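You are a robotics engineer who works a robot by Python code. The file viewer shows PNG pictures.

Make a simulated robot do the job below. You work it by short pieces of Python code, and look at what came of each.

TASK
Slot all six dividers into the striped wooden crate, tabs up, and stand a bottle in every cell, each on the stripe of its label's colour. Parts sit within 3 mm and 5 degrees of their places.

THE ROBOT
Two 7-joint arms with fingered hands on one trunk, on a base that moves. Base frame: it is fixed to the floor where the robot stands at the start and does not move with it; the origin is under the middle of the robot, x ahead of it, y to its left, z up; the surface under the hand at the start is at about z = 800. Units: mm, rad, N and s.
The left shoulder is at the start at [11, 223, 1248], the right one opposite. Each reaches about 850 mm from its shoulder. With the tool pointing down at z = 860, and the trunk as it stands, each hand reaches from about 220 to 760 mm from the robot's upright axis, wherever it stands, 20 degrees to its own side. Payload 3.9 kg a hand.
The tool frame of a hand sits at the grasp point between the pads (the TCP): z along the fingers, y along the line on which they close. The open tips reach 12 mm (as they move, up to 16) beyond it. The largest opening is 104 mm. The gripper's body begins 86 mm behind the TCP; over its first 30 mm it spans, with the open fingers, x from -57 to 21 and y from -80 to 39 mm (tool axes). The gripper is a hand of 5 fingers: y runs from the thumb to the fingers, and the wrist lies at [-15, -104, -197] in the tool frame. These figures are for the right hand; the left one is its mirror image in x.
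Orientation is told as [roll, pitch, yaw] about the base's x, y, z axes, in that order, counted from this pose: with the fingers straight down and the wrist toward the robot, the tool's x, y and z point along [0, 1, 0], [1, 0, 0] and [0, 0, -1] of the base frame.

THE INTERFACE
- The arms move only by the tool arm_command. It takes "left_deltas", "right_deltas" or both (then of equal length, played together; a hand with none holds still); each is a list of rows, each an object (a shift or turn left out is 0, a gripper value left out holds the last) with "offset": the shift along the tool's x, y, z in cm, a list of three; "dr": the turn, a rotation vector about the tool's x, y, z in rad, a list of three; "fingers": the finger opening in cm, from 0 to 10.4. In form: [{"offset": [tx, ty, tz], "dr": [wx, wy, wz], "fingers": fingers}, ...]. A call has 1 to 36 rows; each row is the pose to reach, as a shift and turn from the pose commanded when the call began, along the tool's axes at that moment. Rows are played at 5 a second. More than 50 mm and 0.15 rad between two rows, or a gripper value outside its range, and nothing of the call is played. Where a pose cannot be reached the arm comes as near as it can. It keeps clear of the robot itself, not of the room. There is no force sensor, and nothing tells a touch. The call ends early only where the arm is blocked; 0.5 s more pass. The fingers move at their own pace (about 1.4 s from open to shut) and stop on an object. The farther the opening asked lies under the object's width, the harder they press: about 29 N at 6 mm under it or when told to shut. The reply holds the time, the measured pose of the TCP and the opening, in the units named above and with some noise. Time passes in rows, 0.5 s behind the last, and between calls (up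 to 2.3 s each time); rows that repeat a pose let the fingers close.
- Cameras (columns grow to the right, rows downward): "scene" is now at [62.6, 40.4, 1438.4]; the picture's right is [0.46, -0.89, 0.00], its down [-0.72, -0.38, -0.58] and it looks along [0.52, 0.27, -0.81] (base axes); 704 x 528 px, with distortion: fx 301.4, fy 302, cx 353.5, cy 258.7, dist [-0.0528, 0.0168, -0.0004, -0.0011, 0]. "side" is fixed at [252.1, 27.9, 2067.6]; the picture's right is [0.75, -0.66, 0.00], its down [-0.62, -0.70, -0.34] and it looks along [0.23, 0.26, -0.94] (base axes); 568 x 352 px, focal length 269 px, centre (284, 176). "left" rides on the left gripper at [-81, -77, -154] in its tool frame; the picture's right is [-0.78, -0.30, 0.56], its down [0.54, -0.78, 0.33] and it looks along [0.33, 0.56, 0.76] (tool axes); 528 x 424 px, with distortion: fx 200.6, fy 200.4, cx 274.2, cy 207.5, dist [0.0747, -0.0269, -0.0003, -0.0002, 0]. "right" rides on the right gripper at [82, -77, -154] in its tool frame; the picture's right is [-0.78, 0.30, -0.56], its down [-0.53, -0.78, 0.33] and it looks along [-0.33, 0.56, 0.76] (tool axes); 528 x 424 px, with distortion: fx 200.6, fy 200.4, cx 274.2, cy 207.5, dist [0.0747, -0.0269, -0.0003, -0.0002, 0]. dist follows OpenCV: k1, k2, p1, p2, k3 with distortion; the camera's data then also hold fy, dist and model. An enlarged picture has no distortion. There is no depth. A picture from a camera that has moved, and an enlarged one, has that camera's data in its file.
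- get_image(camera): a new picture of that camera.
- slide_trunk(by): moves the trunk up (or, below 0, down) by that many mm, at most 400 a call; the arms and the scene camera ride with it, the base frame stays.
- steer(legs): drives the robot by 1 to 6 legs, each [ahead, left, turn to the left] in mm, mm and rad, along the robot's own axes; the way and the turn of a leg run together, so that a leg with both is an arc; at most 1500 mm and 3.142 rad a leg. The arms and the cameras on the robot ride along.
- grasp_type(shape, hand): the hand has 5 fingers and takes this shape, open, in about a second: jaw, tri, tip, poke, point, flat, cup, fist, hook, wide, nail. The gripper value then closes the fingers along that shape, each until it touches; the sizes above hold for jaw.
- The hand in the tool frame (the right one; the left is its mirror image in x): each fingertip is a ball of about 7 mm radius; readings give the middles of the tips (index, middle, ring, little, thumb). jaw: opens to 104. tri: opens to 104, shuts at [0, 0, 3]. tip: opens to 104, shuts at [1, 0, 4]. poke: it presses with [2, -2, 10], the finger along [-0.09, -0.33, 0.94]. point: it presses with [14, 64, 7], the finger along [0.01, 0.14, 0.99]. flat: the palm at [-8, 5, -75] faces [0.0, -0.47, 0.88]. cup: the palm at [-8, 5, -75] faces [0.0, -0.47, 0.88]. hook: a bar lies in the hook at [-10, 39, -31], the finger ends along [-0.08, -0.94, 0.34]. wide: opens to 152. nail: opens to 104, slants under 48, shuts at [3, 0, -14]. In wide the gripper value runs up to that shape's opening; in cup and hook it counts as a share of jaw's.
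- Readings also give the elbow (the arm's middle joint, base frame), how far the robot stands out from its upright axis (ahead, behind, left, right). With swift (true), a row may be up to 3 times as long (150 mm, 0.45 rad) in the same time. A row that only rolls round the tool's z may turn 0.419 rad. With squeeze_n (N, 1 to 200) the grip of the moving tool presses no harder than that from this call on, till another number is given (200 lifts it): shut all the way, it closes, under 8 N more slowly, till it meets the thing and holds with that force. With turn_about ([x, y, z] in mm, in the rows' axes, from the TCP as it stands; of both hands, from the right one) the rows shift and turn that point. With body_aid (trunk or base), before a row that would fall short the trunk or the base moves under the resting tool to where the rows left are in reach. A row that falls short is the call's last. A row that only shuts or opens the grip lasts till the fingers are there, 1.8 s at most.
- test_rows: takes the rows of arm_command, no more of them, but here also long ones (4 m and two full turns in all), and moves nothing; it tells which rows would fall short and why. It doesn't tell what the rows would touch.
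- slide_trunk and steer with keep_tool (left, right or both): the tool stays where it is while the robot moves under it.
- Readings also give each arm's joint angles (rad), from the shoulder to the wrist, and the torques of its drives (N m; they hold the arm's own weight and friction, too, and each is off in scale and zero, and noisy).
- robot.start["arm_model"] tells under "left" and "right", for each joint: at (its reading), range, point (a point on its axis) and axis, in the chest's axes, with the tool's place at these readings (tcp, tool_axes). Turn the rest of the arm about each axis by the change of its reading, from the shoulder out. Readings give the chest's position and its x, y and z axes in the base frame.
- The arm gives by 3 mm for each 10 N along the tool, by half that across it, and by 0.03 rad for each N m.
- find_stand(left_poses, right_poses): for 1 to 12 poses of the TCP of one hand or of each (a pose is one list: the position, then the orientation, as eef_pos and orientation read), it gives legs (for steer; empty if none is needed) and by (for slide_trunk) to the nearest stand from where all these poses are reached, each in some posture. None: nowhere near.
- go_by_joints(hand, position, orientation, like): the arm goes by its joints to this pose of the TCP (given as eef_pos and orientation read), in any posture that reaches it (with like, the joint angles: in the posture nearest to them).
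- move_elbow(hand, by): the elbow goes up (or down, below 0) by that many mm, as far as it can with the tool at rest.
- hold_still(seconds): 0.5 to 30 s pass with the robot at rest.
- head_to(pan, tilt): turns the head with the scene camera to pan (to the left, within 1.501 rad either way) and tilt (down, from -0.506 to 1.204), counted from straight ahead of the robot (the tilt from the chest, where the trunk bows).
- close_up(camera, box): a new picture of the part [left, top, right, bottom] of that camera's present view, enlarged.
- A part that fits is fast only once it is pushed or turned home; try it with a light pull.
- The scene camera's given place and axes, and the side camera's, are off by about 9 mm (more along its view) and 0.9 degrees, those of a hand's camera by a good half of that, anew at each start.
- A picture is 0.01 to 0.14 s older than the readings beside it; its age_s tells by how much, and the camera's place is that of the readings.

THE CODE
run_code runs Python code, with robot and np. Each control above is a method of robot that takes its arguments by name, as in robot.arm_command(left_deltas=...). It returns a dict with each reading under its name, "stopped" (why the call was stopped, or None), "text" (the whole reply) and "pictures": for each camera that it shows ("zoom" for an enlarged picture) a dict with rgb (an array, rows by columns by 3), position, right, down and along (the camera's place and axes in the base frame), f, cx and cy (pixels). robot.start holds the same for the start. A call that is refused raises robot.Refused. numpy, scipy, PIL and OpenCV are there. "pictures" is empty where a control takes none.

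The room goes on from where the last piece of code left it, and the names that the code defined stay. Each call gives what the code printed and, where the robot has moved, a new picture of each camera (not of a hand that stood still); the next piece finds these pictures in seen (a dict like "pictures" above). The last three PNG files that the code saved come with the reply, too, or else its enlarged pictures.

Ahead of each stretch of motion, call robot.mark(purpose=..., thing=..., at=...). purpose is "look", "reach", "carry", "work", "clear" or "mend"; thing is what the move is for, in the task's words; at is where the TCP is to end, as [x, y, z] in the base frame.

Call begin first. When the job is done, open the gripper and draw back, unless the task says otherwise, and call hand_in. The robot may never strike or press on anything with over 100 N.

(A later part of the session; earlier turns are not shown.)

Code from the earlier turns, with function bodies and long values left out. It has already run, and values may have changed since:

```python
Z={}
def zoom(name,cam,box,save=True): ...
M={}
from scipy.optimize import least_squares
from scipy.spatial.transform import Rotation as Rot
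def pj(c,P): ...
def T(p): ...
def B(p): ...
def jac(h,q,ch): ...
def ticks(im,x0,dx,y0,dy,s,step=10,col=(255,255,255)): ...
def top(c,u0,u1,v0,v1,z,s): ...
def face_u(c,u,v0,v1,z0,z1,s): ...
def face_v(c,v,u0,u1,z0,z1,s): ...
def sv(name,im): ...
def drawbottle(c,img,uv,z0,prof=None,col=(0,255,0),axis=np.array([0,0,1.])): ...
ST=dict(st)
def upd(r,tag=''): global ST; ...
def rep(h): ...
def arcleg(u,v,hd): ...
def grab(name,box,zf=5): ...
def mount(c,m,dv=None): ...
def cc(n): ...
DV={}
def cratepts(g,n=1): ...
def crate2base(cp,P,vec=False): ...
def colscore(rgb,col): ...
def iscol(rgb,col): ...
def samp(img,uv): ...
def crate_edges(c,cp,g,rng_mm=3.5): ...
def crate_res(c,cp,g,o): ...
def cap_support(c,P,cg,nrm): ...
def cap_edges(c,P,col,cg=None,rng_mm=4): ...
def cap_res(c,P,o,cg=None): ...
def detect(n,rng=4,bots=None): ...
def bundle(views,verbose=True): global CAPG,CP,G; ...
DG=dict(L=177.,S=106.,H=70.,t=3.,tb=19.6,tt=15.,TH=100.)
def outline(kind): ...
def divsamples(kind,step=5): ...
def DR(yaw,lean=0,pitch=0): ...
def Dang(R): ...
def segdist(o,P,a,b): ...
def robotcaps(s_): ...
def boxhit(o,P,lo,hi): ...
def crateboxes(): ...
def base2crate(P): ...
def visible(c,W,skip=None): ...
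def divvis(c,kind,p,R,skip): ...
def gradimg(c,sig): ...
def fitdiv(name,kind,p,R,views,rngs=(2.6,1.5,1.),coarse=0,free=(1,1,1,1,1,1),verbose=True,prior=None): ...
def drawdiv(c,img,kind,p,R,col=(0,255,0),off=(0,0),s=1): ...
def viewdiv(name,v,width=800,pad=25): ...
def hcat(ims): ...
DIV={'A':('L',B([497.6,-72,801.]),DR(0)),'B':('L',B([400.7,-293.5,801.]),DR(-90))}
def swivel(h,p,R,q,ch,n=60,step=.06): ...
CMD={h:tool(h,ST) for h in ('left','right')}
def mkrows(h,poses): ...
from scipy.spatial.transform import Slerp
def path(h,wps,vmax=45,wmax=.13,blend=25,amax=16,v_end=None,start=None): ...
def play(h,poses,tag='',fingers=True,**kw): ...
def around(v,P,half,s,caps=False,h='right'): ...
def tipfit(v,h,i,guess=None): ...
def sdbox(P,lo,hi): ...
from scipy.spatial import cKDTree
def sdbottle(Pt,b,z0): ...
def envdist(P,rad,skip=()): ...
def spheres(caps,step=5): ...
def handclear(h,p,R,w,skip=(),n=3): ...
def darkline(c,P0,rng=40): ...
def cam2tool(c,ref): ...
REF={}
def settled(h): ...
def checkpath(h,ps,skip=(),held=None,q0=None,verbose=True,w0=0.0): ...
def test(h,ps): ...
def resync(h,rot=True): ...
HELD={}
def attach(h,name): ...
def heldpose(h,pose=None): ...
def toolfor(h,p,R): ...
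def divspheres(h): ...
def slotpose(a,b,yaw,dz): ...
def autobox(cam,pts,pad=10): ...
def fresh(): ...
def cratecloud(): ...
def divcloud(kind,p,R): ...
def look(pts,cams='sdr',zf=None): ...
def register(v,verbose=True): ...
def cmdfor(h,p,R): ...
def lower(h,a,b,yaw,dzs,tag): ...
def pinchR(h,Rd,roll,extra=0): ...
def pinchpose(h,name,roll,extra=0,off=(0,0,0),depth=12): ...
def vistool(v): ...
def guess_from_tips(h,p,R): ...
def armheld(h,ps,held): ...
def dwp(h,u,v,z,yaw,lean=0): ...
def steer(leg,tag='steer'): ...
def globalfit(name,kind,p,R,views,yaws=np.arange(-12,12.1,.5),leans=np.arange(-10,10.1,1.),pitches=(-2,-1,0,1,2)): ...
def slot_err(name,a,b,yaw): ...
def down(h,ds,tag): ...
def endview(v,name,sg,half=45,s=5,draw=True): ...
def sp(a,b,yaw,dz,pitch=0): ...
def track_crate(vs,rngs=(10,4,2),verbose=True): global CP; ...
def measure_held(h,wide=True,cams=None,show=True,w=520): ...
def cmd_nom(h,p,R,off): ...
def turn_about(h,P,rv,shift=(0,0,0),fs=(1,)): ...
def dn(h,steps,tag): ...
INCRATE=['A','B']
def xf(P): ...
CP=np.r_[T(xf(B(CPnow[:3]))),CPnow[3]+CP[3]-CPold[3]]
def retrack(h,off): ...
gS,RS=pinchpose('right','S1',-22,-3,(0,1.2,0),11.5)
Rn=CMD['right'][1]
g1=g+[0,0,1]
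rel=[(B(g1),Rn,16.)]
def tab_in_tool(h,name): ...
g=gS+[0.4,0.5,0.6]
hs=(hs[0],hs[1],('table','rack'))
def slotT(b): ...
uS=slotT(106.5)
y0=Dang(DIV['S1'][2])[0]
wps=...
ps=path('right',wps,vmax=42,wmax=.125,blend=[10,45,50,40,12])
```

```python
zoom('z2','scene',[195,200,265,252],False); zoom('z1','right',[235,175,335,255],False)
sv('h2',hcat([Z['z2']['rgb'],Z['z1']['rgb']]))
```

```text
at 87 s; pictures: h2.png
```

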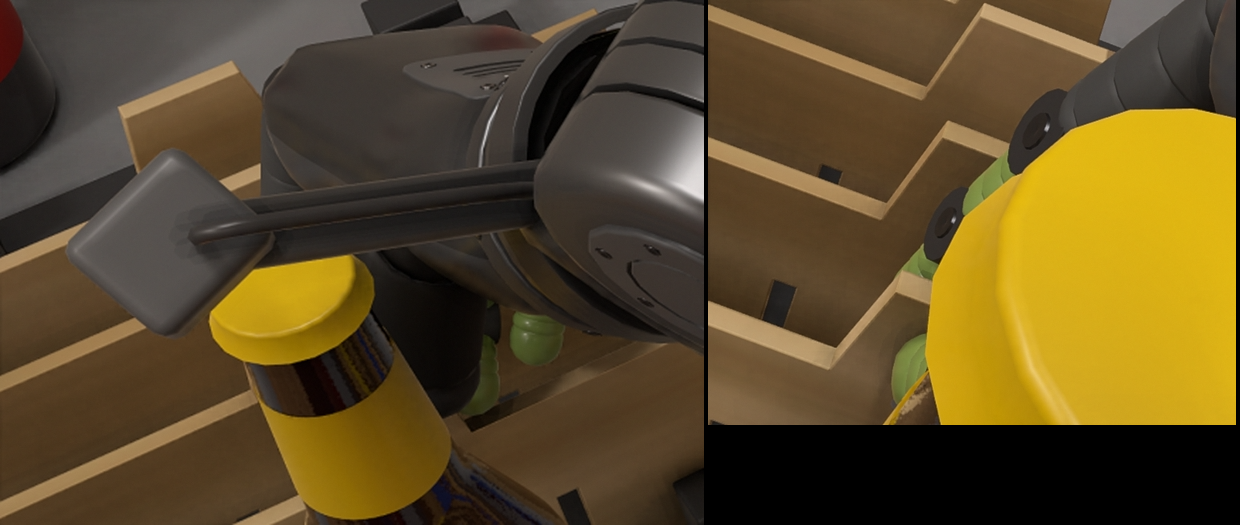

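```python
robot.mark(purpose='carry',thing='first short divider',at=B([uS[0],uS[1],902.]).round().tolist())
wps=[(g+[0,0,26],RS,0,14),dwp('right',553,238,1012,y0),dwp('right',500,160,1052,25),dwp('right',385,95,1000,75),dwp('right',uS[0],uS[1],945,90.4),dwp('right',uS[0],uS[1],912,90.4)]
ps=path('right',wps,vmax=42,wmax=.125,blend=[10,45,50,40,12])
q,best,e=checkpath('right',ps,('S1',),hs)
play('right',ps,'carryS1',fingers=False); print(ST['right_fingertips'])
vs=measure_held('right'); e,ln=slot_err('S1',0,106.5,90)
```

```text
22 rows; ik err 0.0 limit margins [1.78, 0.73, 1.91, 0.79, 1.07, 0.06, 2.15] end elbow [ 151. -101. 1058.] [('S2', 10.0, 'm2', [552.0, 246.0, 909.0]), ('Y1', 14.2, 't1', [552.0, 246.0, 923.0]), ('held-Y1', 25.3, '', [519.0, 190.0, 1127.0]), ('held-crate', 28.0, '', [349.0, 80.0, 1003.0])]
["right joints allow a turn about the tool's z of: [4.189, -1.92]"]
carryS1 22 rows; off [ 0.5 -1.6  0.2] [-0.04, 0.11, -0.15]
right T [ 349.2   78.5 1002.9] yaw/x/y 92.08 21.53 -9.98 w 0.0 elb [ 146. -132. 1096.] q [0.79, 0.81, -0.59, 1.47, 1.92, -1.76, -0.9] t 91.8
[[6.8, 6.3, 4.0], [-10.8, 7.9, 4.5], [-26.7, -4.1, -3.0], [-42.9, 3.0, -12.4], [0.2, -6.4, 1.7]]
crate [350.  -24.9] 0.37 moved [-0.  0.] [(127, np.float64(0.11)), (138, np.float64(0.17))]
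scores [np.float64(18.7), np.float64(18.6), np.float64(18.5), np.float64(18.4), np.float64(16.1)]
S1 tab top [ 351.1   81.6 1012.5] ang [92.77, 0.96, -2.66] bottom ends [240.8  74.7 917.6] [452.3  84.8 907.8] n [136, 53, 115] med 0.30
in hand: pinch [-2.2  2.5  2.1] rel rot [179.7, -11.13, -161.18]
  slot error (along, across, up): [  2.6   6.2 107.2] [ 3.  -2.5 97.4] lean -1.07
at 92 s; pictures: scene, right, side, h1.png
```

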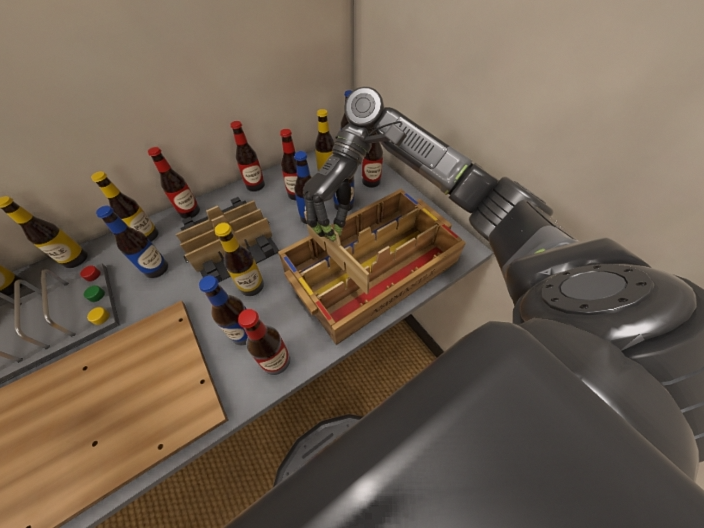

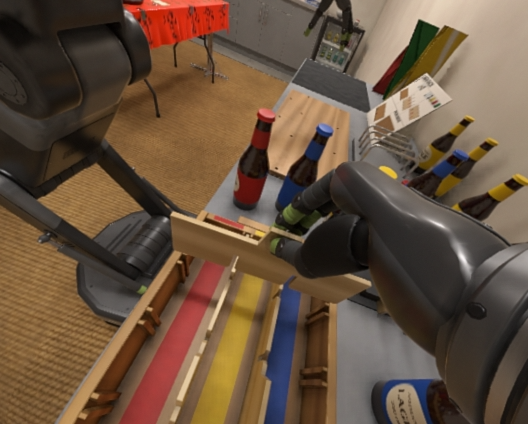

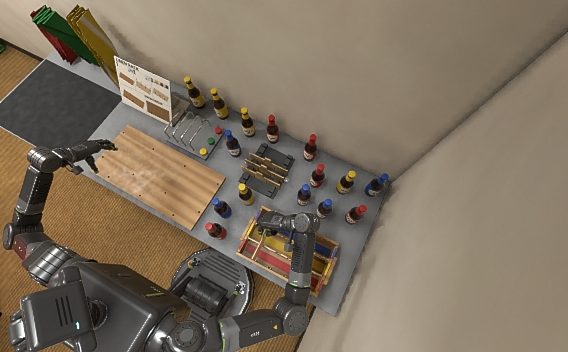

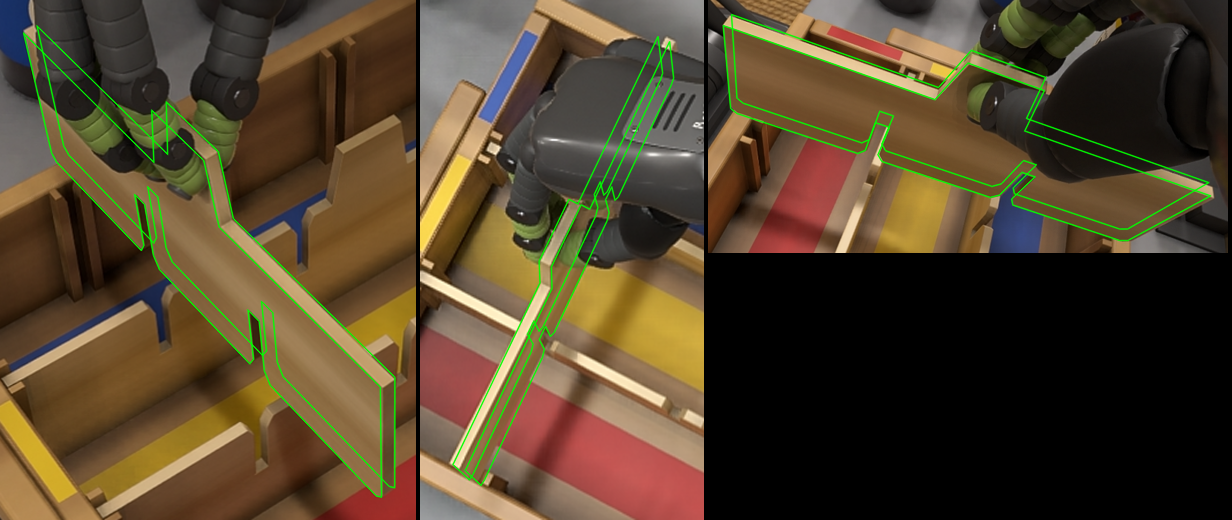

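```python
def fitdims(items):
    keys=['L','S','H','t','tb','tt','TH']; J={}
    for kind in 'LS':
        A0=divsamples(kind); Jk=[]
        for k_ in keys:
            DG[k_]+=1e-3; A1=divsamples(kind); DG[k_]-=1e-3
            if len(A1)!=len(A0): DG[k_]-=1e-3; A1=divsamples(kind); DG[k_]+=1e-3; Jk.append((A0-A1)[:,:3]*1e3)
            else: Jk.append((A1-A0)[:,:3]*1e3)
        J[kind]=(A0,np.array(Jk))
    OB_=[]
    for i,(name,kind,p,R,views) in enumerate(items):
        for v in views:
            c=cc(v); A=divvis(c,kind,p,R,name)
            if len(A)<5: continue
            ix=cKDTree(J[kind][0]).query(A)[1]; gx,gy=gradimg(c,.8); W=p+A[:,:3]@R.T; uv=pj(c,W); t=pj(c,W+A[:,3:6]@R.T)-uv; t/=np.linalg.norm(t,axis=1)[:,None]; n=np.c_[-t[:,1],t[:,0]]; k_=c['f']/((W-c['position'])@c['along'])
            s=np.linspace(-1,1,41); U=uv[:,None]+(s[None]*np.maximum(1.2*k_,1.6)[:,None])[...,None]*n[:,None]
            g=np.linalg.norm(samp(gx,U)*n[:,None,:1]+samp(gy,U)*n[:,None,1:],axis=2); j=g.argmax(1); ii=np.arange(len(A)); ok=(j>0)&(j<40)&(g[ii,j]>.04)
            OB_.append((i,c,A[ok,:3],J[kind][1][:,ix[ok]],U[ii,j][ok],n[ok],k_[ok]))
    def res(x):
        out=[]
        for i,c,X,Jx,U,n,k_ in OB_:
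            _,_,p,R,_=items[i]; y=x[7+6*i:13+6*i]; R2=R@Rot.from_rotvec(y[3:]/100).as_matrix()
            out.append(((pj(c,p+R@y[:3]+(X+np.tensordot(x[:7],Jx,1))@R2.T)-U)*n).sum(1)/k_/.2)
        return np.concatenate(out+[x/10])
    so=least_squares(res,np.zeros(7+6*len(items)),loss='cauchy'); print(dict(zip(keys,so.x[:7].round(2).tolist())),np.median(np.abs(so.fun))*.2); return dict(zip(keys,so.x[:7]))
keep=dict(DIV); CPk=CP.copy()
DIV['A']=('L',xf(B([499.5,-71.3,800.4])),DR(-.5)); DIV['B']=('L',xf(B([402.4,-295.1,800.])),DR(-90.57)); DIV['S1']=('S',B([553.3,245.3,804.9]),DR(-.56))
V0=['s0','r0','s1','r1','d1','s2','r2']; items=[]
for k in ('A','B','S1','S2','S4'):
    fitdiv(k,*DIV[k],V0,verbose=False); items.append((k,*DIV[k],V0))
dd=fitdims(items); DIV.update(keep)
```

```text
{'L': 0.41, 'S': 0.68, 'H': 0.17, 't': -0.33, 'tb': 0.39, 'tt': 0.09, 'TH': 0.33} 0.1284019269624832
at 92 s; pictures: none, as the robot has not moved
```

```python
DG.update(L=177.75,S=106.65,H=70.15,t=2.67,tb=20.,tt=15.1,TH=100.25)
globalfit('S1',*DIV['S1'],vs,np.arange(-3,3.1,.5),np.arange(-4,4.1,1.),(-1,0,1)); attach('right','S1'); slot_err('S1',0,106.5,90)
for k,a in (('A',35.5),('B',-35.5)): fitdiv(k,*DIV[k],vs); slot_err(k,a,0,0)
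sv('h1',hcat([viewdiv('S1',v,520) for v in vs]))
```

```text
scores [np.float64(20.8), np.float64(20.8), np.float64(20.8), np.float64(20.6), np.float64(20.1)]
S1 tab top [ 351.5   81.5 1011.9] ang [92.76, 0.83, -2.71] bottom ends [240.4  74.8 917.1] [453.2  84.9 907. ] n [138, 55, 113] med 0.17
  slot error (along, across, up): [  2.3   6.1 106.8] [ 2.7 -2.6 96.7] lean -0.94
A tab top [386.1 -24.9 909.8] ang [0.39, -0.05, -0.04] bottom ends [385.  152.9 809.9] [ 387.4 -202.6  809.7] n [230, 80, 74] med 0.16
  slot error (along, across, up): [-0.2 -0.7 -0.4] [-0.2 -0.8 -0.7] lean 0.05
B tab top [314.8 -25.3 909.6] ang [0.42, -0.22, -0.11] bottom ends [313.8 152.6 809.9] [ 316.5 -202.9  809.3] n [226, 99, 26] med 0.12
  slot error (along, across, up): [ 0.  -0.5 -0.4] [ 0.  -0.8 -1.1] lean 0.22
at 92 s; pictures: h1.png
```

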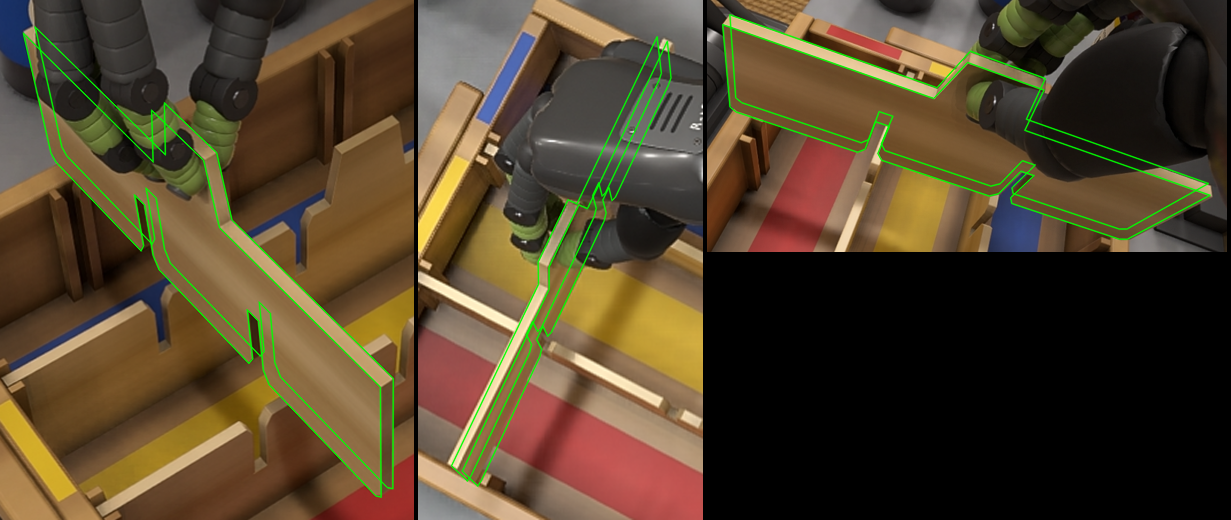

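```python
def spS(b,al,ac,dz,pitch=0,dyaw=0):
    "short divider at slot b: offsets along (toward the robot), across (to the right), height of its foot's middle"
    return sp(-al,b-ac,90+dyaw,dz,pitch)
def moveheld(h,poses,tag,**kw):
    ps=[]
    for p,R in poses: pt,Rt=cmdfor(h,p,R); ps.append((B(pt),Rt,None))
    return play(h,ps,tag,fingers=False,**kw)
def hoverS(b,dz0):
    pt,Rt=cmdfor('right',*spS(b,2.2,0,dz0,-4)); pt2,_=cmdfor('right',*spS(b,2.2,0,85,-4))
    ps=path('right',[(pt,Rt,0)],vmax=10,wmax=.035,amax=6)+[(B(pt+(pt2-pt)*f),Rt,0) for f in (.3,.7,.93,1)]
    play('right',ps,'hover',fingers=False)
hoverS(106.5,98)
vs=measure_held('right',show=False); e,ln=slot_err('S1',0,106.5,90)
sv('h1',viewdiv('S1',vs[0],500))
```

```text
["right joints allow a turn about the tool's z of: [4.189, -1.745]"]
hover 7 rows; off [-0.1 -1.7 -0.7] [0.09, -0.0, 0.17]
right T [350.9  78.8 985.2] yaw/x/y 90.38 22.71 -11.00 w 0.0 elb [ 144. -129. 1089.] q [0.76, 0.8, -0.59, 1.44, 1.91, -1.74, -0.92] t 93.3
crate [350.  -24.9] 0.37 moved [ 0. -0.] [(126, np.float64(0.11)), (134, np.float64(0.15))]
scores [np.float64(20.7), np.float64(20.7), np.float64(20.7), np.float64(20.6), np.float64(20.0)]
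S1 tab top [354.1  80.8 995.5] ang [90.94, -0.76, -3.86] bottom ends [240.9  80.1 902.9] [453.7  83.8 888.5] n [135, 82, 123] med 0.16
in hand: pinch [-2.9  1.9  1. ] rel rot [179.18, -10.52, -161.31]
  slot error (along, across, up): [ 1.8  0.7 92.6] [ 2.3 -1.6 78.2] lean 0.72
at 93 s; pictures: scene, right, side, h1.png
```

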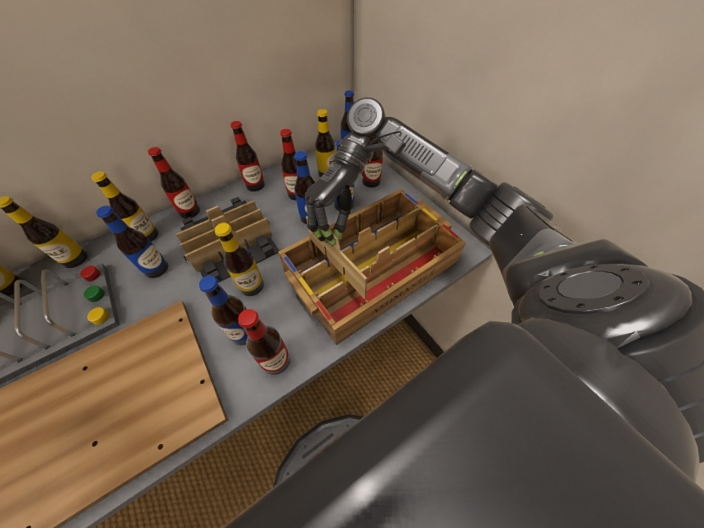

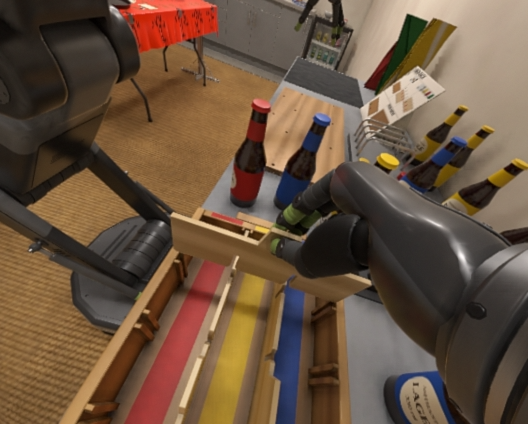

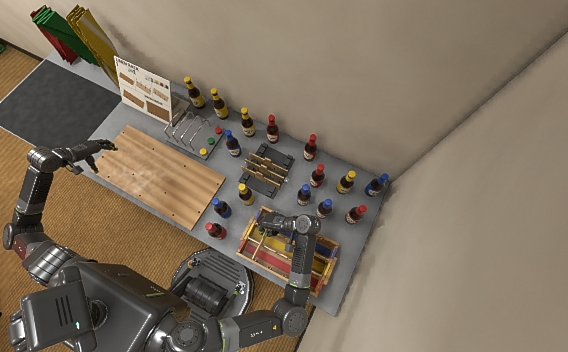

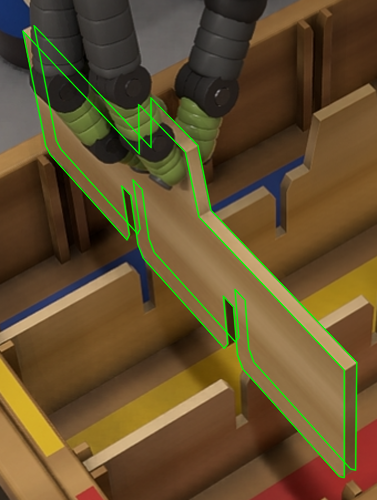

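```python
def farend(b):
    moveheld('right',[spS(b,al,0,dz,-4) for al,dz in ((2.2,84),(2.2,80),(2.2,75),(1.9,71.5),(.4,71),(-.9,71))],'farend')
farend(106.5)
vs=measure_held('right',False,show=False); e,ln=slot_err('S1',0,106.5,90)
sv('h1',hcat([viewdiv('S1',vs[0],500),viewdiv('S1',vs[2],700)]))
```

```text
["right joints allow a turn about the tool's z of: [4.189, -1.745]"]
farend 6 rows; off [ 0.3 -1.1  0.1] [-0.12, 0.0, -0.16]
right T [354.4  80.2 971.7] yaw/x/y 89.07 22.83 -9.95 w 0.0 elb [ 145. -129. 1084.] q [0.74, 0.8, -0.6, 1.42, 1.88, -1.71, -0.93] t 94.9
crate [350.  -24.9] 0.37 moved [-0.  0.] [(127, np.float64(0.1)), (135, np.float64(0.14))]
scores [np.float64(19.9), np.float64(19.8), np.float64(19.8), np.float64(19.4), np.float64(15.9)]
S1 tab top [356.2  81.6 980.3] ang [89.7, -0.4, -3.86] bottom ends [243.1  82.9 887.7] [455.9  81.9 873.4] n [117, 92, 124] med 0.18
in hand: pinch [-2.2  1.   2.9] rel rot [179.25, -9.83, -161.15]
  slot error (along, across, up): [-0.4 -2.  77.4] [ 0.1  0.4 63. ] lean 0.45
at 95 s; pictures: scene, right, side, h1.png
```

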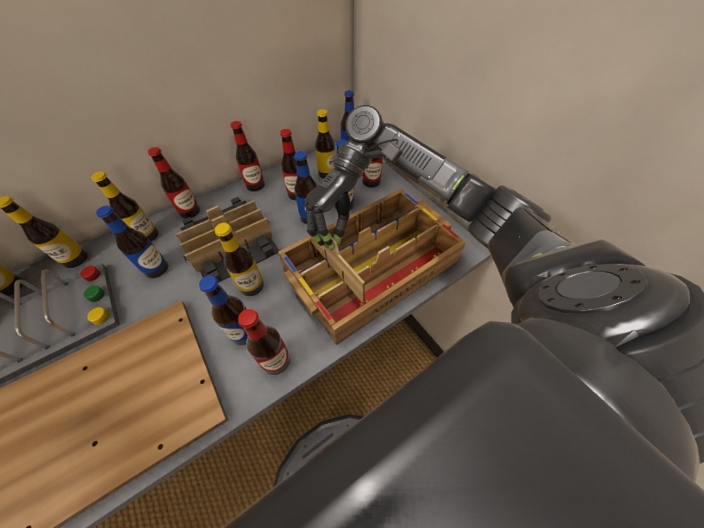

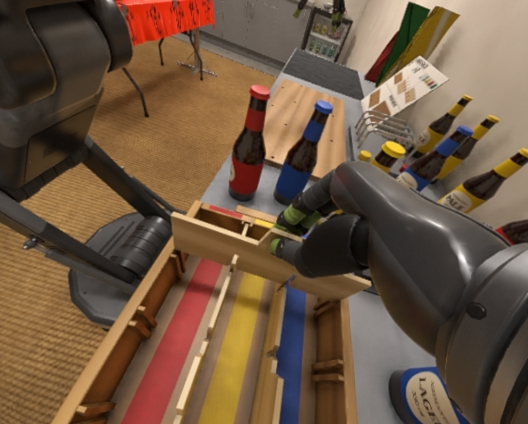

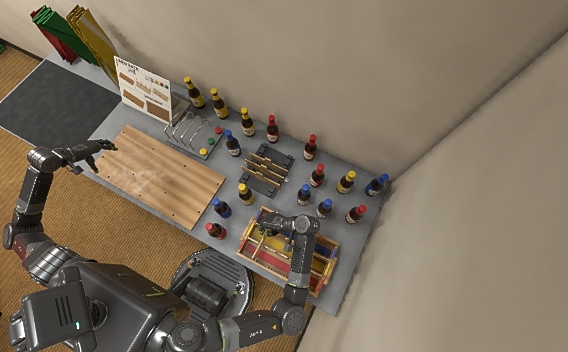

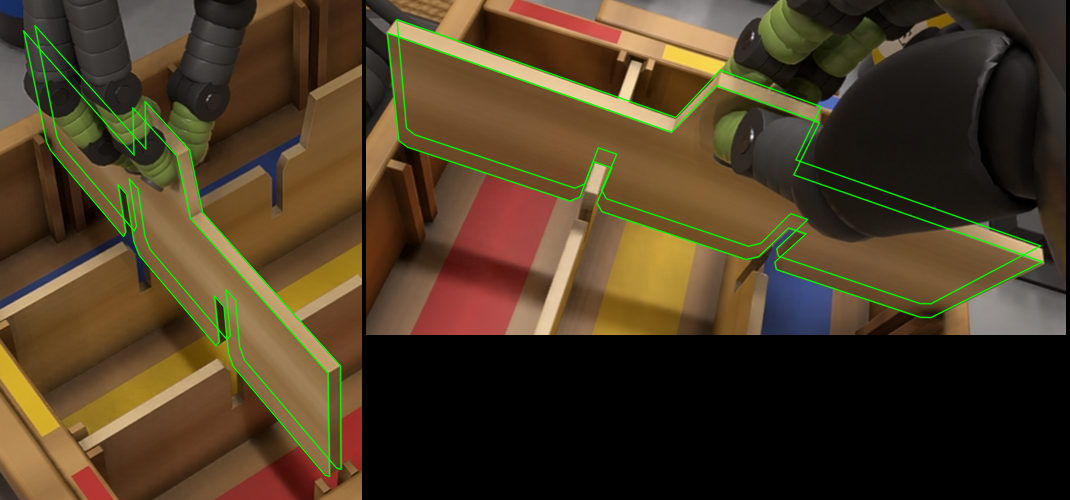

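```python
def nearend(name,b,e,push=0.4):
    kind,p,R=DIV[name]; a=Dang(R); P=crate2base(CP,[107,b,72]); dy=-np.degrees((e[0,1]-.3*e[1,1])/213.)
    ps=turn_about('right',P,(0,0,dy)); pr=ps[0]
    for f in (.25,.5,.75,1.):
        dR=Rot.from_rotvec(Rot.from_euler('z',CP[3]).apply(B(np.radians([0,a[2],0])))*f).as_matrix(); ps.append((P+dR@(pr[0]-P)+B([push*min(1,2*f),0,0]),dR@pr[1],None))
    play('right',ps,'nearend',fingers=False)
pt,Rt=CMD['right']; P=crate2base(CP,[107,106.5,72]); dR=Rot.from_rotvec(B(np.radians([0,-3.86,0]))).as_matrix(); kind,p,R=DIV['S1']
print('check: near end after swing',T(P+dR@(p+R@[106.65,0,0]-P)))
if T(P+dR@(p+R@[106.65,0,0]-P))[2]<880:
    nearend('S1',106.5,e)
    vs=measure_held('right',False,show=False); e,ln=slot_err('S1',0,106.5,90)
    sv('h1',hcat([viewdiv('S1',vs[0],500),viewdiv('S1',vs[2],700)]))
```

```text
check: near end after swing [243.2  82.9 873.3]
["right joints allow a turn about the tool's z of: [3.84, -1.92]"]
nearend 5 rows; off [ 1.6 -0.7 -0.4] [-0.05, 0.11, 0.14]
right T [350.4  79.5 964.1] yaw/x/y 89.98 19.09 -10.07 w 0.0 elb [ 133. -133. 1082.] q [0.7, 0.82, -0.58, 1.48, 1.86, -1.67, -0.97] t 97.1
crate [350.  -24.9] 0.37 moved [0. 0.] [(129, np.float64(0.11)), (134, np.float64(0.16))]
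scores [np.float64(20.9), np.float64(20.9), np.float64(20.9), np.float64(20.9), np.float64(20.3)]
S1 tab top [351.7  81.5 973.9] ang [90.06, -0.19, -1.12] bottom ends [243.1  81.7 876. ] [456.4  81.9 871.8] n [114, 91, 126] med 0.12
in hand: pinch [-1.8  1.7  2.1] rel rot [179.86, -9.91, -162.06]
  slot error (along, across, up): [-0.4 -0.8 65.6] [-0.4  0.4 61.4] lean 0.20
at 97 s; pictures: scene, right, side, h1.png
```

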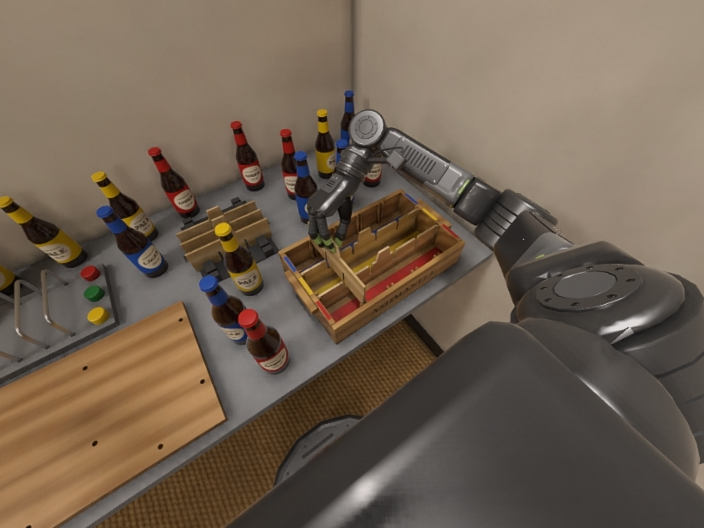

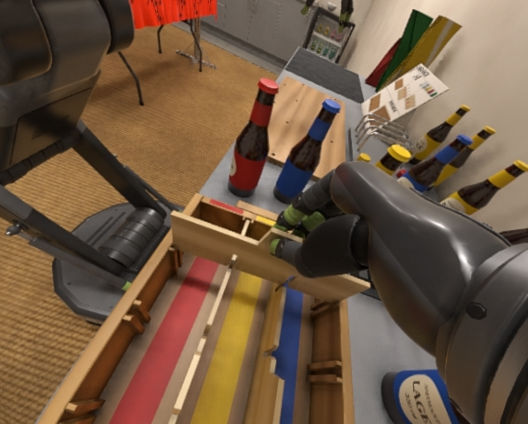

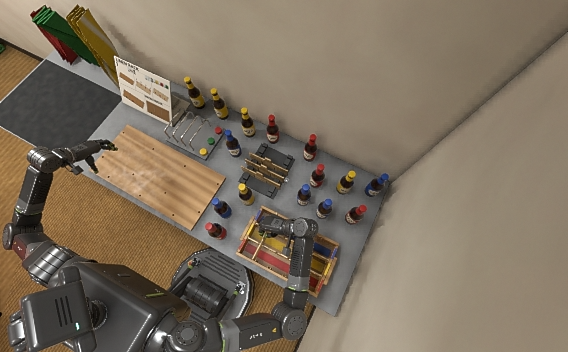

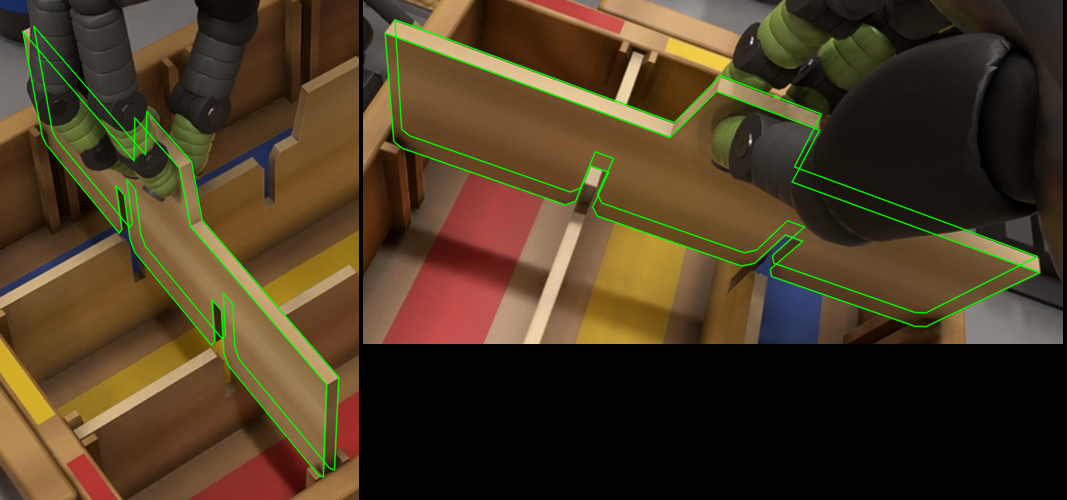

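```python
def slide_home(name,b,e):
    kind,p,R=DIV[name]; pi=Dang(R)[2]; z=e[:,2].mean(); du=np.radians(pi)*88*.9
    dn('right',[(du*min(1,3*f),0,-(z-26)*f) for f in (.08,.25,.5,.75,.92,1)],'slide')
    vs=measure_held('right',False,show=False); e,ln=slot_err(name,0,b,90)
    if abs(e[0,2]-e[1,2])<4 and e[:,2].mean()<29:
        d=e[:,2].mean()+1.6; dn('right',[(0,0,-d*f) for f in (.2,.52,.8,.95,1)],'seat')
        vs=measure_held('right',False,show=False); e,ln=slot_err(name,0,b,90)
    sv('h1',hcat([viewdiv(name,vs[0],450),viewdiv(name,vs[2],600)])); return e
e=slide_home('S1',106.5,e)
```

```text
["right joints allow a turn about the tool's z of: [3.84, -1.92]"]
slide 6 rows; off [ 2.1 -0.3 -1. ] [-0.22, 0.18, 0.03]
right T [349.3  79.9 926. ] yaw/x/y 89.82 19.16 -9.89 w 0.0 elb [ 126. -128. 1068.] q [0.65, 0.8, -0.59, 1.43, 1.82, -1.63, -1.05] t 98.8
crate [350.  -24.9] 0.36 moved [-0. -0.] [(126, np.float64(0.12)), (130, np.float64(0.15))]
scores [np.float64(18.0), np.float64(17.9), np.float64(17.1), np.float64(17.0), np.float64(15.6)]
S1 tab top [349.9  81.7 935.2] ang [90.19, -0.14, -0.39] bottom ends [242.5  81.6 836. ] [455.8  82.3 834.5] n [90, 97, 107] med 0.13
in hand: pinch [-1.4  1.4  2.7] rel rot [179.6, -9.88, -161.31]
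  slot error (along, across, up): [ 0.2 -0.7 25.6] [ 0.2 -0.1 24.1] lean 0.14
["right joints allow a turn about the tool's z of: [3.84, -1.92]"]
seat 5 rows; off [ 0.5  0.2 -0.6] [-0.1, 0.17, 0.03]
right T [347.7  80.4 899.9] yaw/x/y 89.86 19.15 -10.01 w 0.0 elb [ 124. -124. 1063.] q [0.62, 0.78, -0.6, 1.39, 1.8, -1.61, -1.11] t 100.3
crate [350.  -24.9] 0.36 moved [-0. -0.] [(110, np.float64(0.12)), (128, np.float64(0.16))]
scores [np.float64(15.2), np.float64(15.2), np.float64(15.1), np.float64(15.1), np.float64(14.4)]
S1 tab top [349.1  80.8 909.7] ang [90.39, -0.79, -0.13] bottom ends [242.2  81.5 809.9] [455.5  83.  809.5] n [63, 94, 102] med 0.14
in hand: pinch [-2.   0.3  1.7] rel rot [179.23, -9.44, -161.11]
  slot error (along, across, up): [ 0.5 -0.6 -0.4] [ 0.5 -0.7 -0.9] lean 0.79
at 100 s; pictures: scene, right, side, h1.png
```

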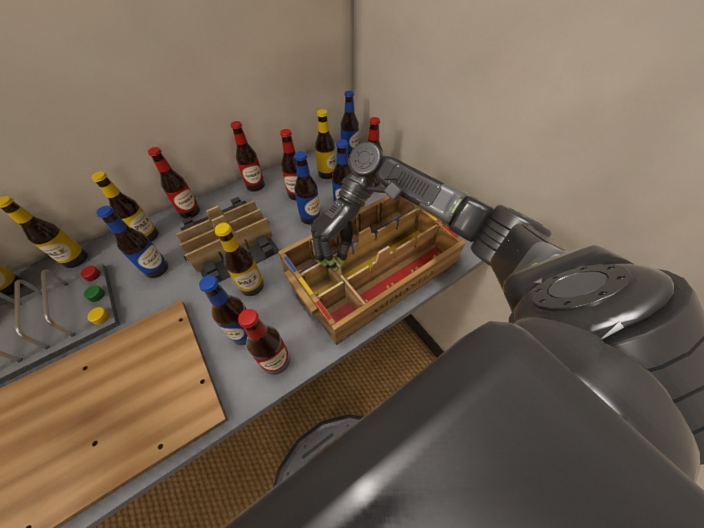

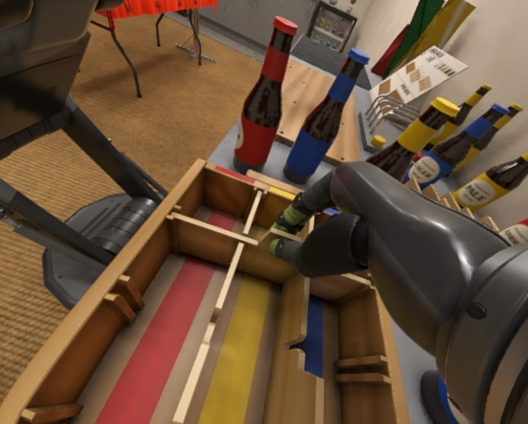

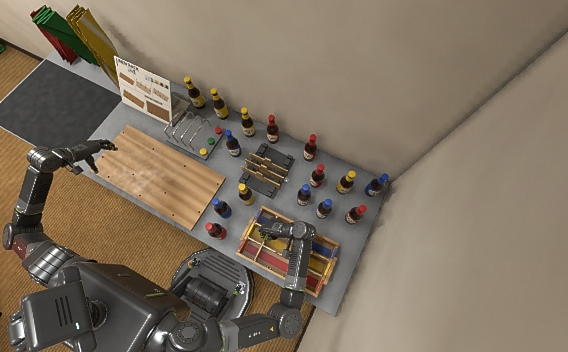

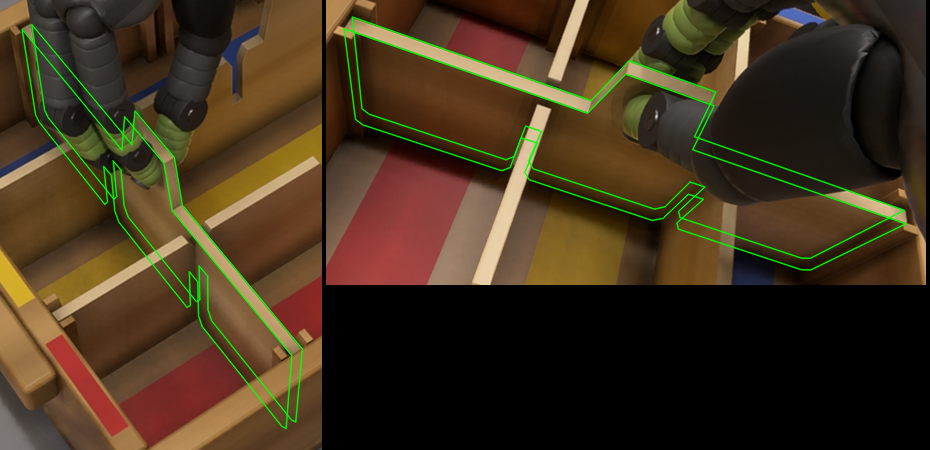

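```python
def goto_tab(prev,name,roll,extra,label,prevlabel,mid,depth=11.5,offy=1.2):
    global gS,RS
    INCRATE.append(prev) if prev not in INCRATE else None
    gS,RS=pinchpose('right',name,roll,extra,(0,offy,0),depth)
    g=T(CMD['right'][0]); Rn=CMD['right'][1]; g1=g+[0,0,1]
    Rm=Slerp([0,1],Rot.from_matrix([Rn,RS]))(.72).as_matrix()
    rel=[(B(g1),Rn,15.)]
    ps=path('right',[(g1+[0,0,48],Rn,15),(mid,Rm,15),(gS+[0,-10,55],RS,15),(gS+[0,0,26],RS,15)],start=(B(g1),Rn,15),blend=[18,50,14],vmax=46,wmax=.14)
    q,best,e=checkpath('right',ps,(prev,)); print(handclear('right',B(gS),RS,15,(name,)))
    r=robot.test_rows(right_deltas=mkrows('right',rel+ps)); ok='every row' in r['text']
    if not ok or e>1 or min(v[0] for v in best.values())<6: print(r['text'][:300]); return False
    robot.mark(purpose='clear',thing=prevlabel,at=B(g1+[0,0,48]).round().tolist())
    play('right',rel,'release')
    robot.mark(purpose='reach',thing=label,at=B(gS).round().tolist())
    play('right',ps,'to'+name); HELD.pop('right',None); return True
if goto_tab('S1','S2',-15,-3,'second short divider','first short divider',[525,150,985]):
    d,o=tab_in_tool('right','S2')
```

```text
15 rows; ik err 0.0 limit margins [1.79, 0.68, 1.81, 0.94, 1.03, 0.36, 1.94] end elbow [ 207.   17. 1034.] [('S2', 8.9, 't3', [591.0, 246.0, 922.0]), ('S3', 18.6, 'm3', [591.0, 246.0, 922.0]), ('Y1', 21.9, 'ring', [591.0, 246.0, 922.0]), ('A', 24.7, 'r3', [347.0, 80.0, 917.0])]
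[(0.8, 'S3', 'm2'), (13.4, 'Y1', 'ring'), (39.0, 'S4', 'm2')]
["right joints allow a turn about the tool's z of: [3.84, -1.92]"]
release 1 rows; off [1.  0.9 0. ] [-0.1, 0.17, 0.03]
right T [348.2  81.1 901.5] yaw/x/y 89.86 19.15 -10.01 w 15.6 elb [ 124. -124. 1063.] q [0.62, 0.78, -0.6, 1.39, 1.8, -1.61, -1.1] t 101.7
["right joints allow a turn about the tool's z of: [1.571, -1.571]"]
toS2 15 rows; off [ 2.5 -1.  -3.3] [-0.03, -0.02, -0.15]
right T [593.8 245.  918.7] yaw/x/y 1.06 14.67 -10.31 w 15.7 elb [ 206.   13. 1035.] q [0.8, 0.29, -0.77, 1.34, 0.37, -1.0, 0.8] t 105.9
seen shift [ 0.6 -1.1  1.1] hand by camera - command [ 1.6 -1.1 -1.6]
at 106 s; pictures: scene, right, side, h1.png
```

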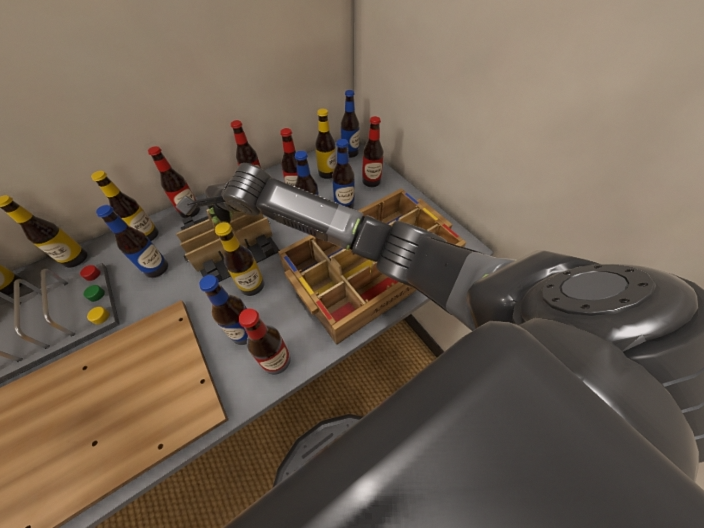

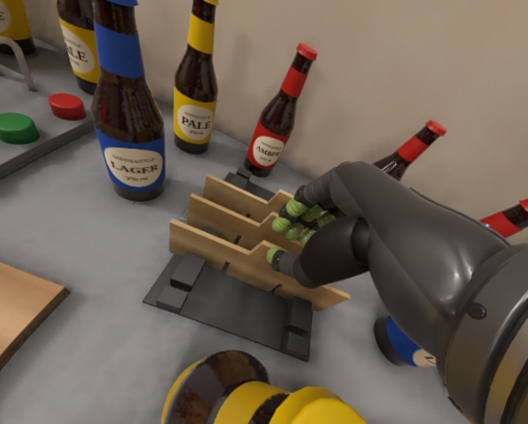

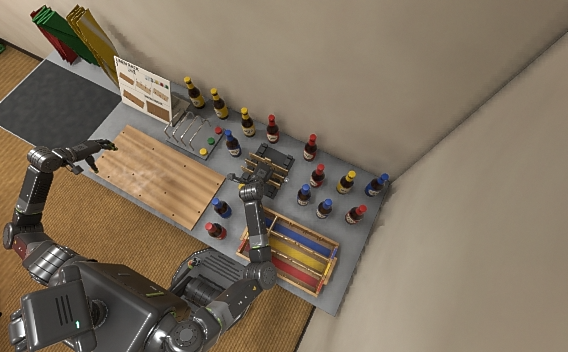

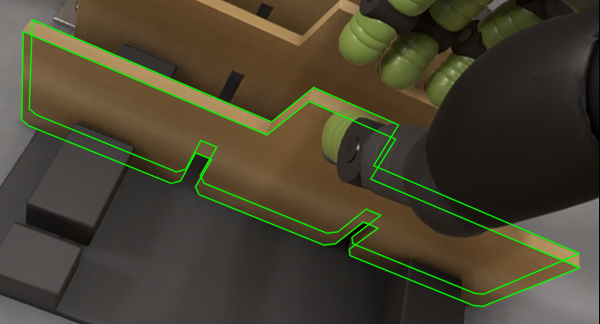

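```python
def take_and_carry(name,b,d,o,label,via):
    corr=d-o; g=gS+[corr[0]*.6+.4,corr[1]*.7,corr[2]*.7]
    ps=path('right',[(g,RS,None)],vmax=11); play('right',ps,'at',fingers=False)
    play('right',[(B(g),RS,0.)],'close'); print(ST['right_fingertips'])
    attach('right',name); hs=divspheres('right'); hs=(hs[0],hs[1],('table','rack'))
    uS=slotT(b); y0=Dang(DIV[name][2])[0]; u0=T(DIV[name][1])[0]
    wps=[(g+[0,0,26],RS,0,14)]+[dwp('right',*w) for w in via(u0,y0,uS)]+[dwp('right',uS[0],uS[1],950,90.4),dwp('right',uS[0],uS[1],918,90.4)]
    ps=path('right',wps,vmax=42,wmax=.125,blend=[10]+[45]*(len(wps)-3)+[12])
    q,best,e=checkpath('right',ps,(name,),hs)
    r=robot.test_rows(right_deltas=mkrows('right',ps)); ok='every row' in r['text']
    if not ok or min(v[0] for k,v in best.items() if k.startswith('held'))<9 or min(v[0] for v in best.values())<3: print(r['text'][:300]); return None
    robot.mark(purpose='carry',thing=label,at=B([uS[0],uS[1],902.]).round().tolist())
    play('right',ps,'carry'+name,fingers=False); print(ST['right_fingertips'])
    vs=measure_held('right'); e,ln=slot_err(name,0,b,90); return vs
vs=take_and_carry('S2',35.5,d,o,'second short divider',lambda u0,y0,uS:[(u0,238,1008,y0),(520,150,1052,28),(385,35,1000,75)])
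```

```text
["right joints allow a turn about the tool's z of: [1.571, -1.396]"]
at 3 rows; off [-0.8 -0.1 -1.9] [-0.03, 0.09, -0.15]
right T [590.4 245.7 896. ] yaw/x/y 1.03 14.67 -10.19 w 15.7 elb [ 201.   17. 1030.] q [0.78, 0.29, -0.77, 1.31, 0.35, -0.95, 0.8] t 106.8
["right joints allow a turn about the tool's z of: [1.571, -1.396]"]
close 1 rows; off [-0.6 -0.1 -1.8] [-0.03, 0.09, -0.15]
right T [590.5 245.8 896.1] yaw/x/y 1.03 14.67 -10.19 w 1.7 elb [ 201.   17. 1030.] q [0.78, 0.29, -0.77, 1.31, 0.35, -0.95, 0.8] t 107.9
[[7.8, 5.5, 3.7], [-10.6, 7.1, 3.2], [-27.1, 1.3, 0.5], [-41.8, 3.9, -11.6], [0.8, -8.0, 1.9]]
22 rows; ik err 0.0 limit margins [1.83, 0.69, 1.79, 0.9, 1.01, 0.07, 1.95] end elbow [ 125. -143. 1083.] [('S3', 12.3, 'm2', [591.0, 246.0, 910.0]), ('Y1', 17.0, 'ring', [591.0, 246.0, 910.0]), ('held-A', 18.4, '', [349.0, 8.0, 1009.0]), ('held-B', 18.4, '', [349.0, 8.0, 1009.0])]
["right joints allow a turn about the tool's z of: [4.189, -1.745]"]
carryS2 22 rows; off [-0.7 -0.5  0.8] [0.04, 0.29, -0.04]
right T [ 348.1    7.8 1010.1] yaw/x/y 91.85 14.91 -9.85 w 0.1 elb [ 117. -165. 1115.] q [0.75, 0.95, -0.52, 1.44, 1.95, -1.79, -1.09] t 113.6
[[6.5, 5.1, 4.4], [-11.8, 7.1, 4.3], [-26.8, -0.5, 0.1], [-41.9, 3.3, -11.6], [-1.6, -7.2, 2.1]]
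crate [350.1 -24.9] 0.37 moved [0.  0.1] [(131, np.float64(0.13)), (101, np.float64(0.13))]
scores [np.float64(19.2), np.float64(19.2), np.float64(16.4), np.float64(13.6), np.float64(12.9)]
S2 tab top [ 350.     8.8 1018.2] ang [93.14, 0.76, 1.35] bottom ends [246.    1.8 915.7] [458.9  13.5 920.8] n [158, 70, 128] med 0.14
in hand: pinch [-3.2  0.3  3.3] rel rot [178.93, -10.91, -163.92]
  slot error (along, across, up): [ -2.8   8.2 105.4] [ -2.5  -2.2 110.4] lean -0.70
at 114 s; pictures: scene, right, side, h1.png
```

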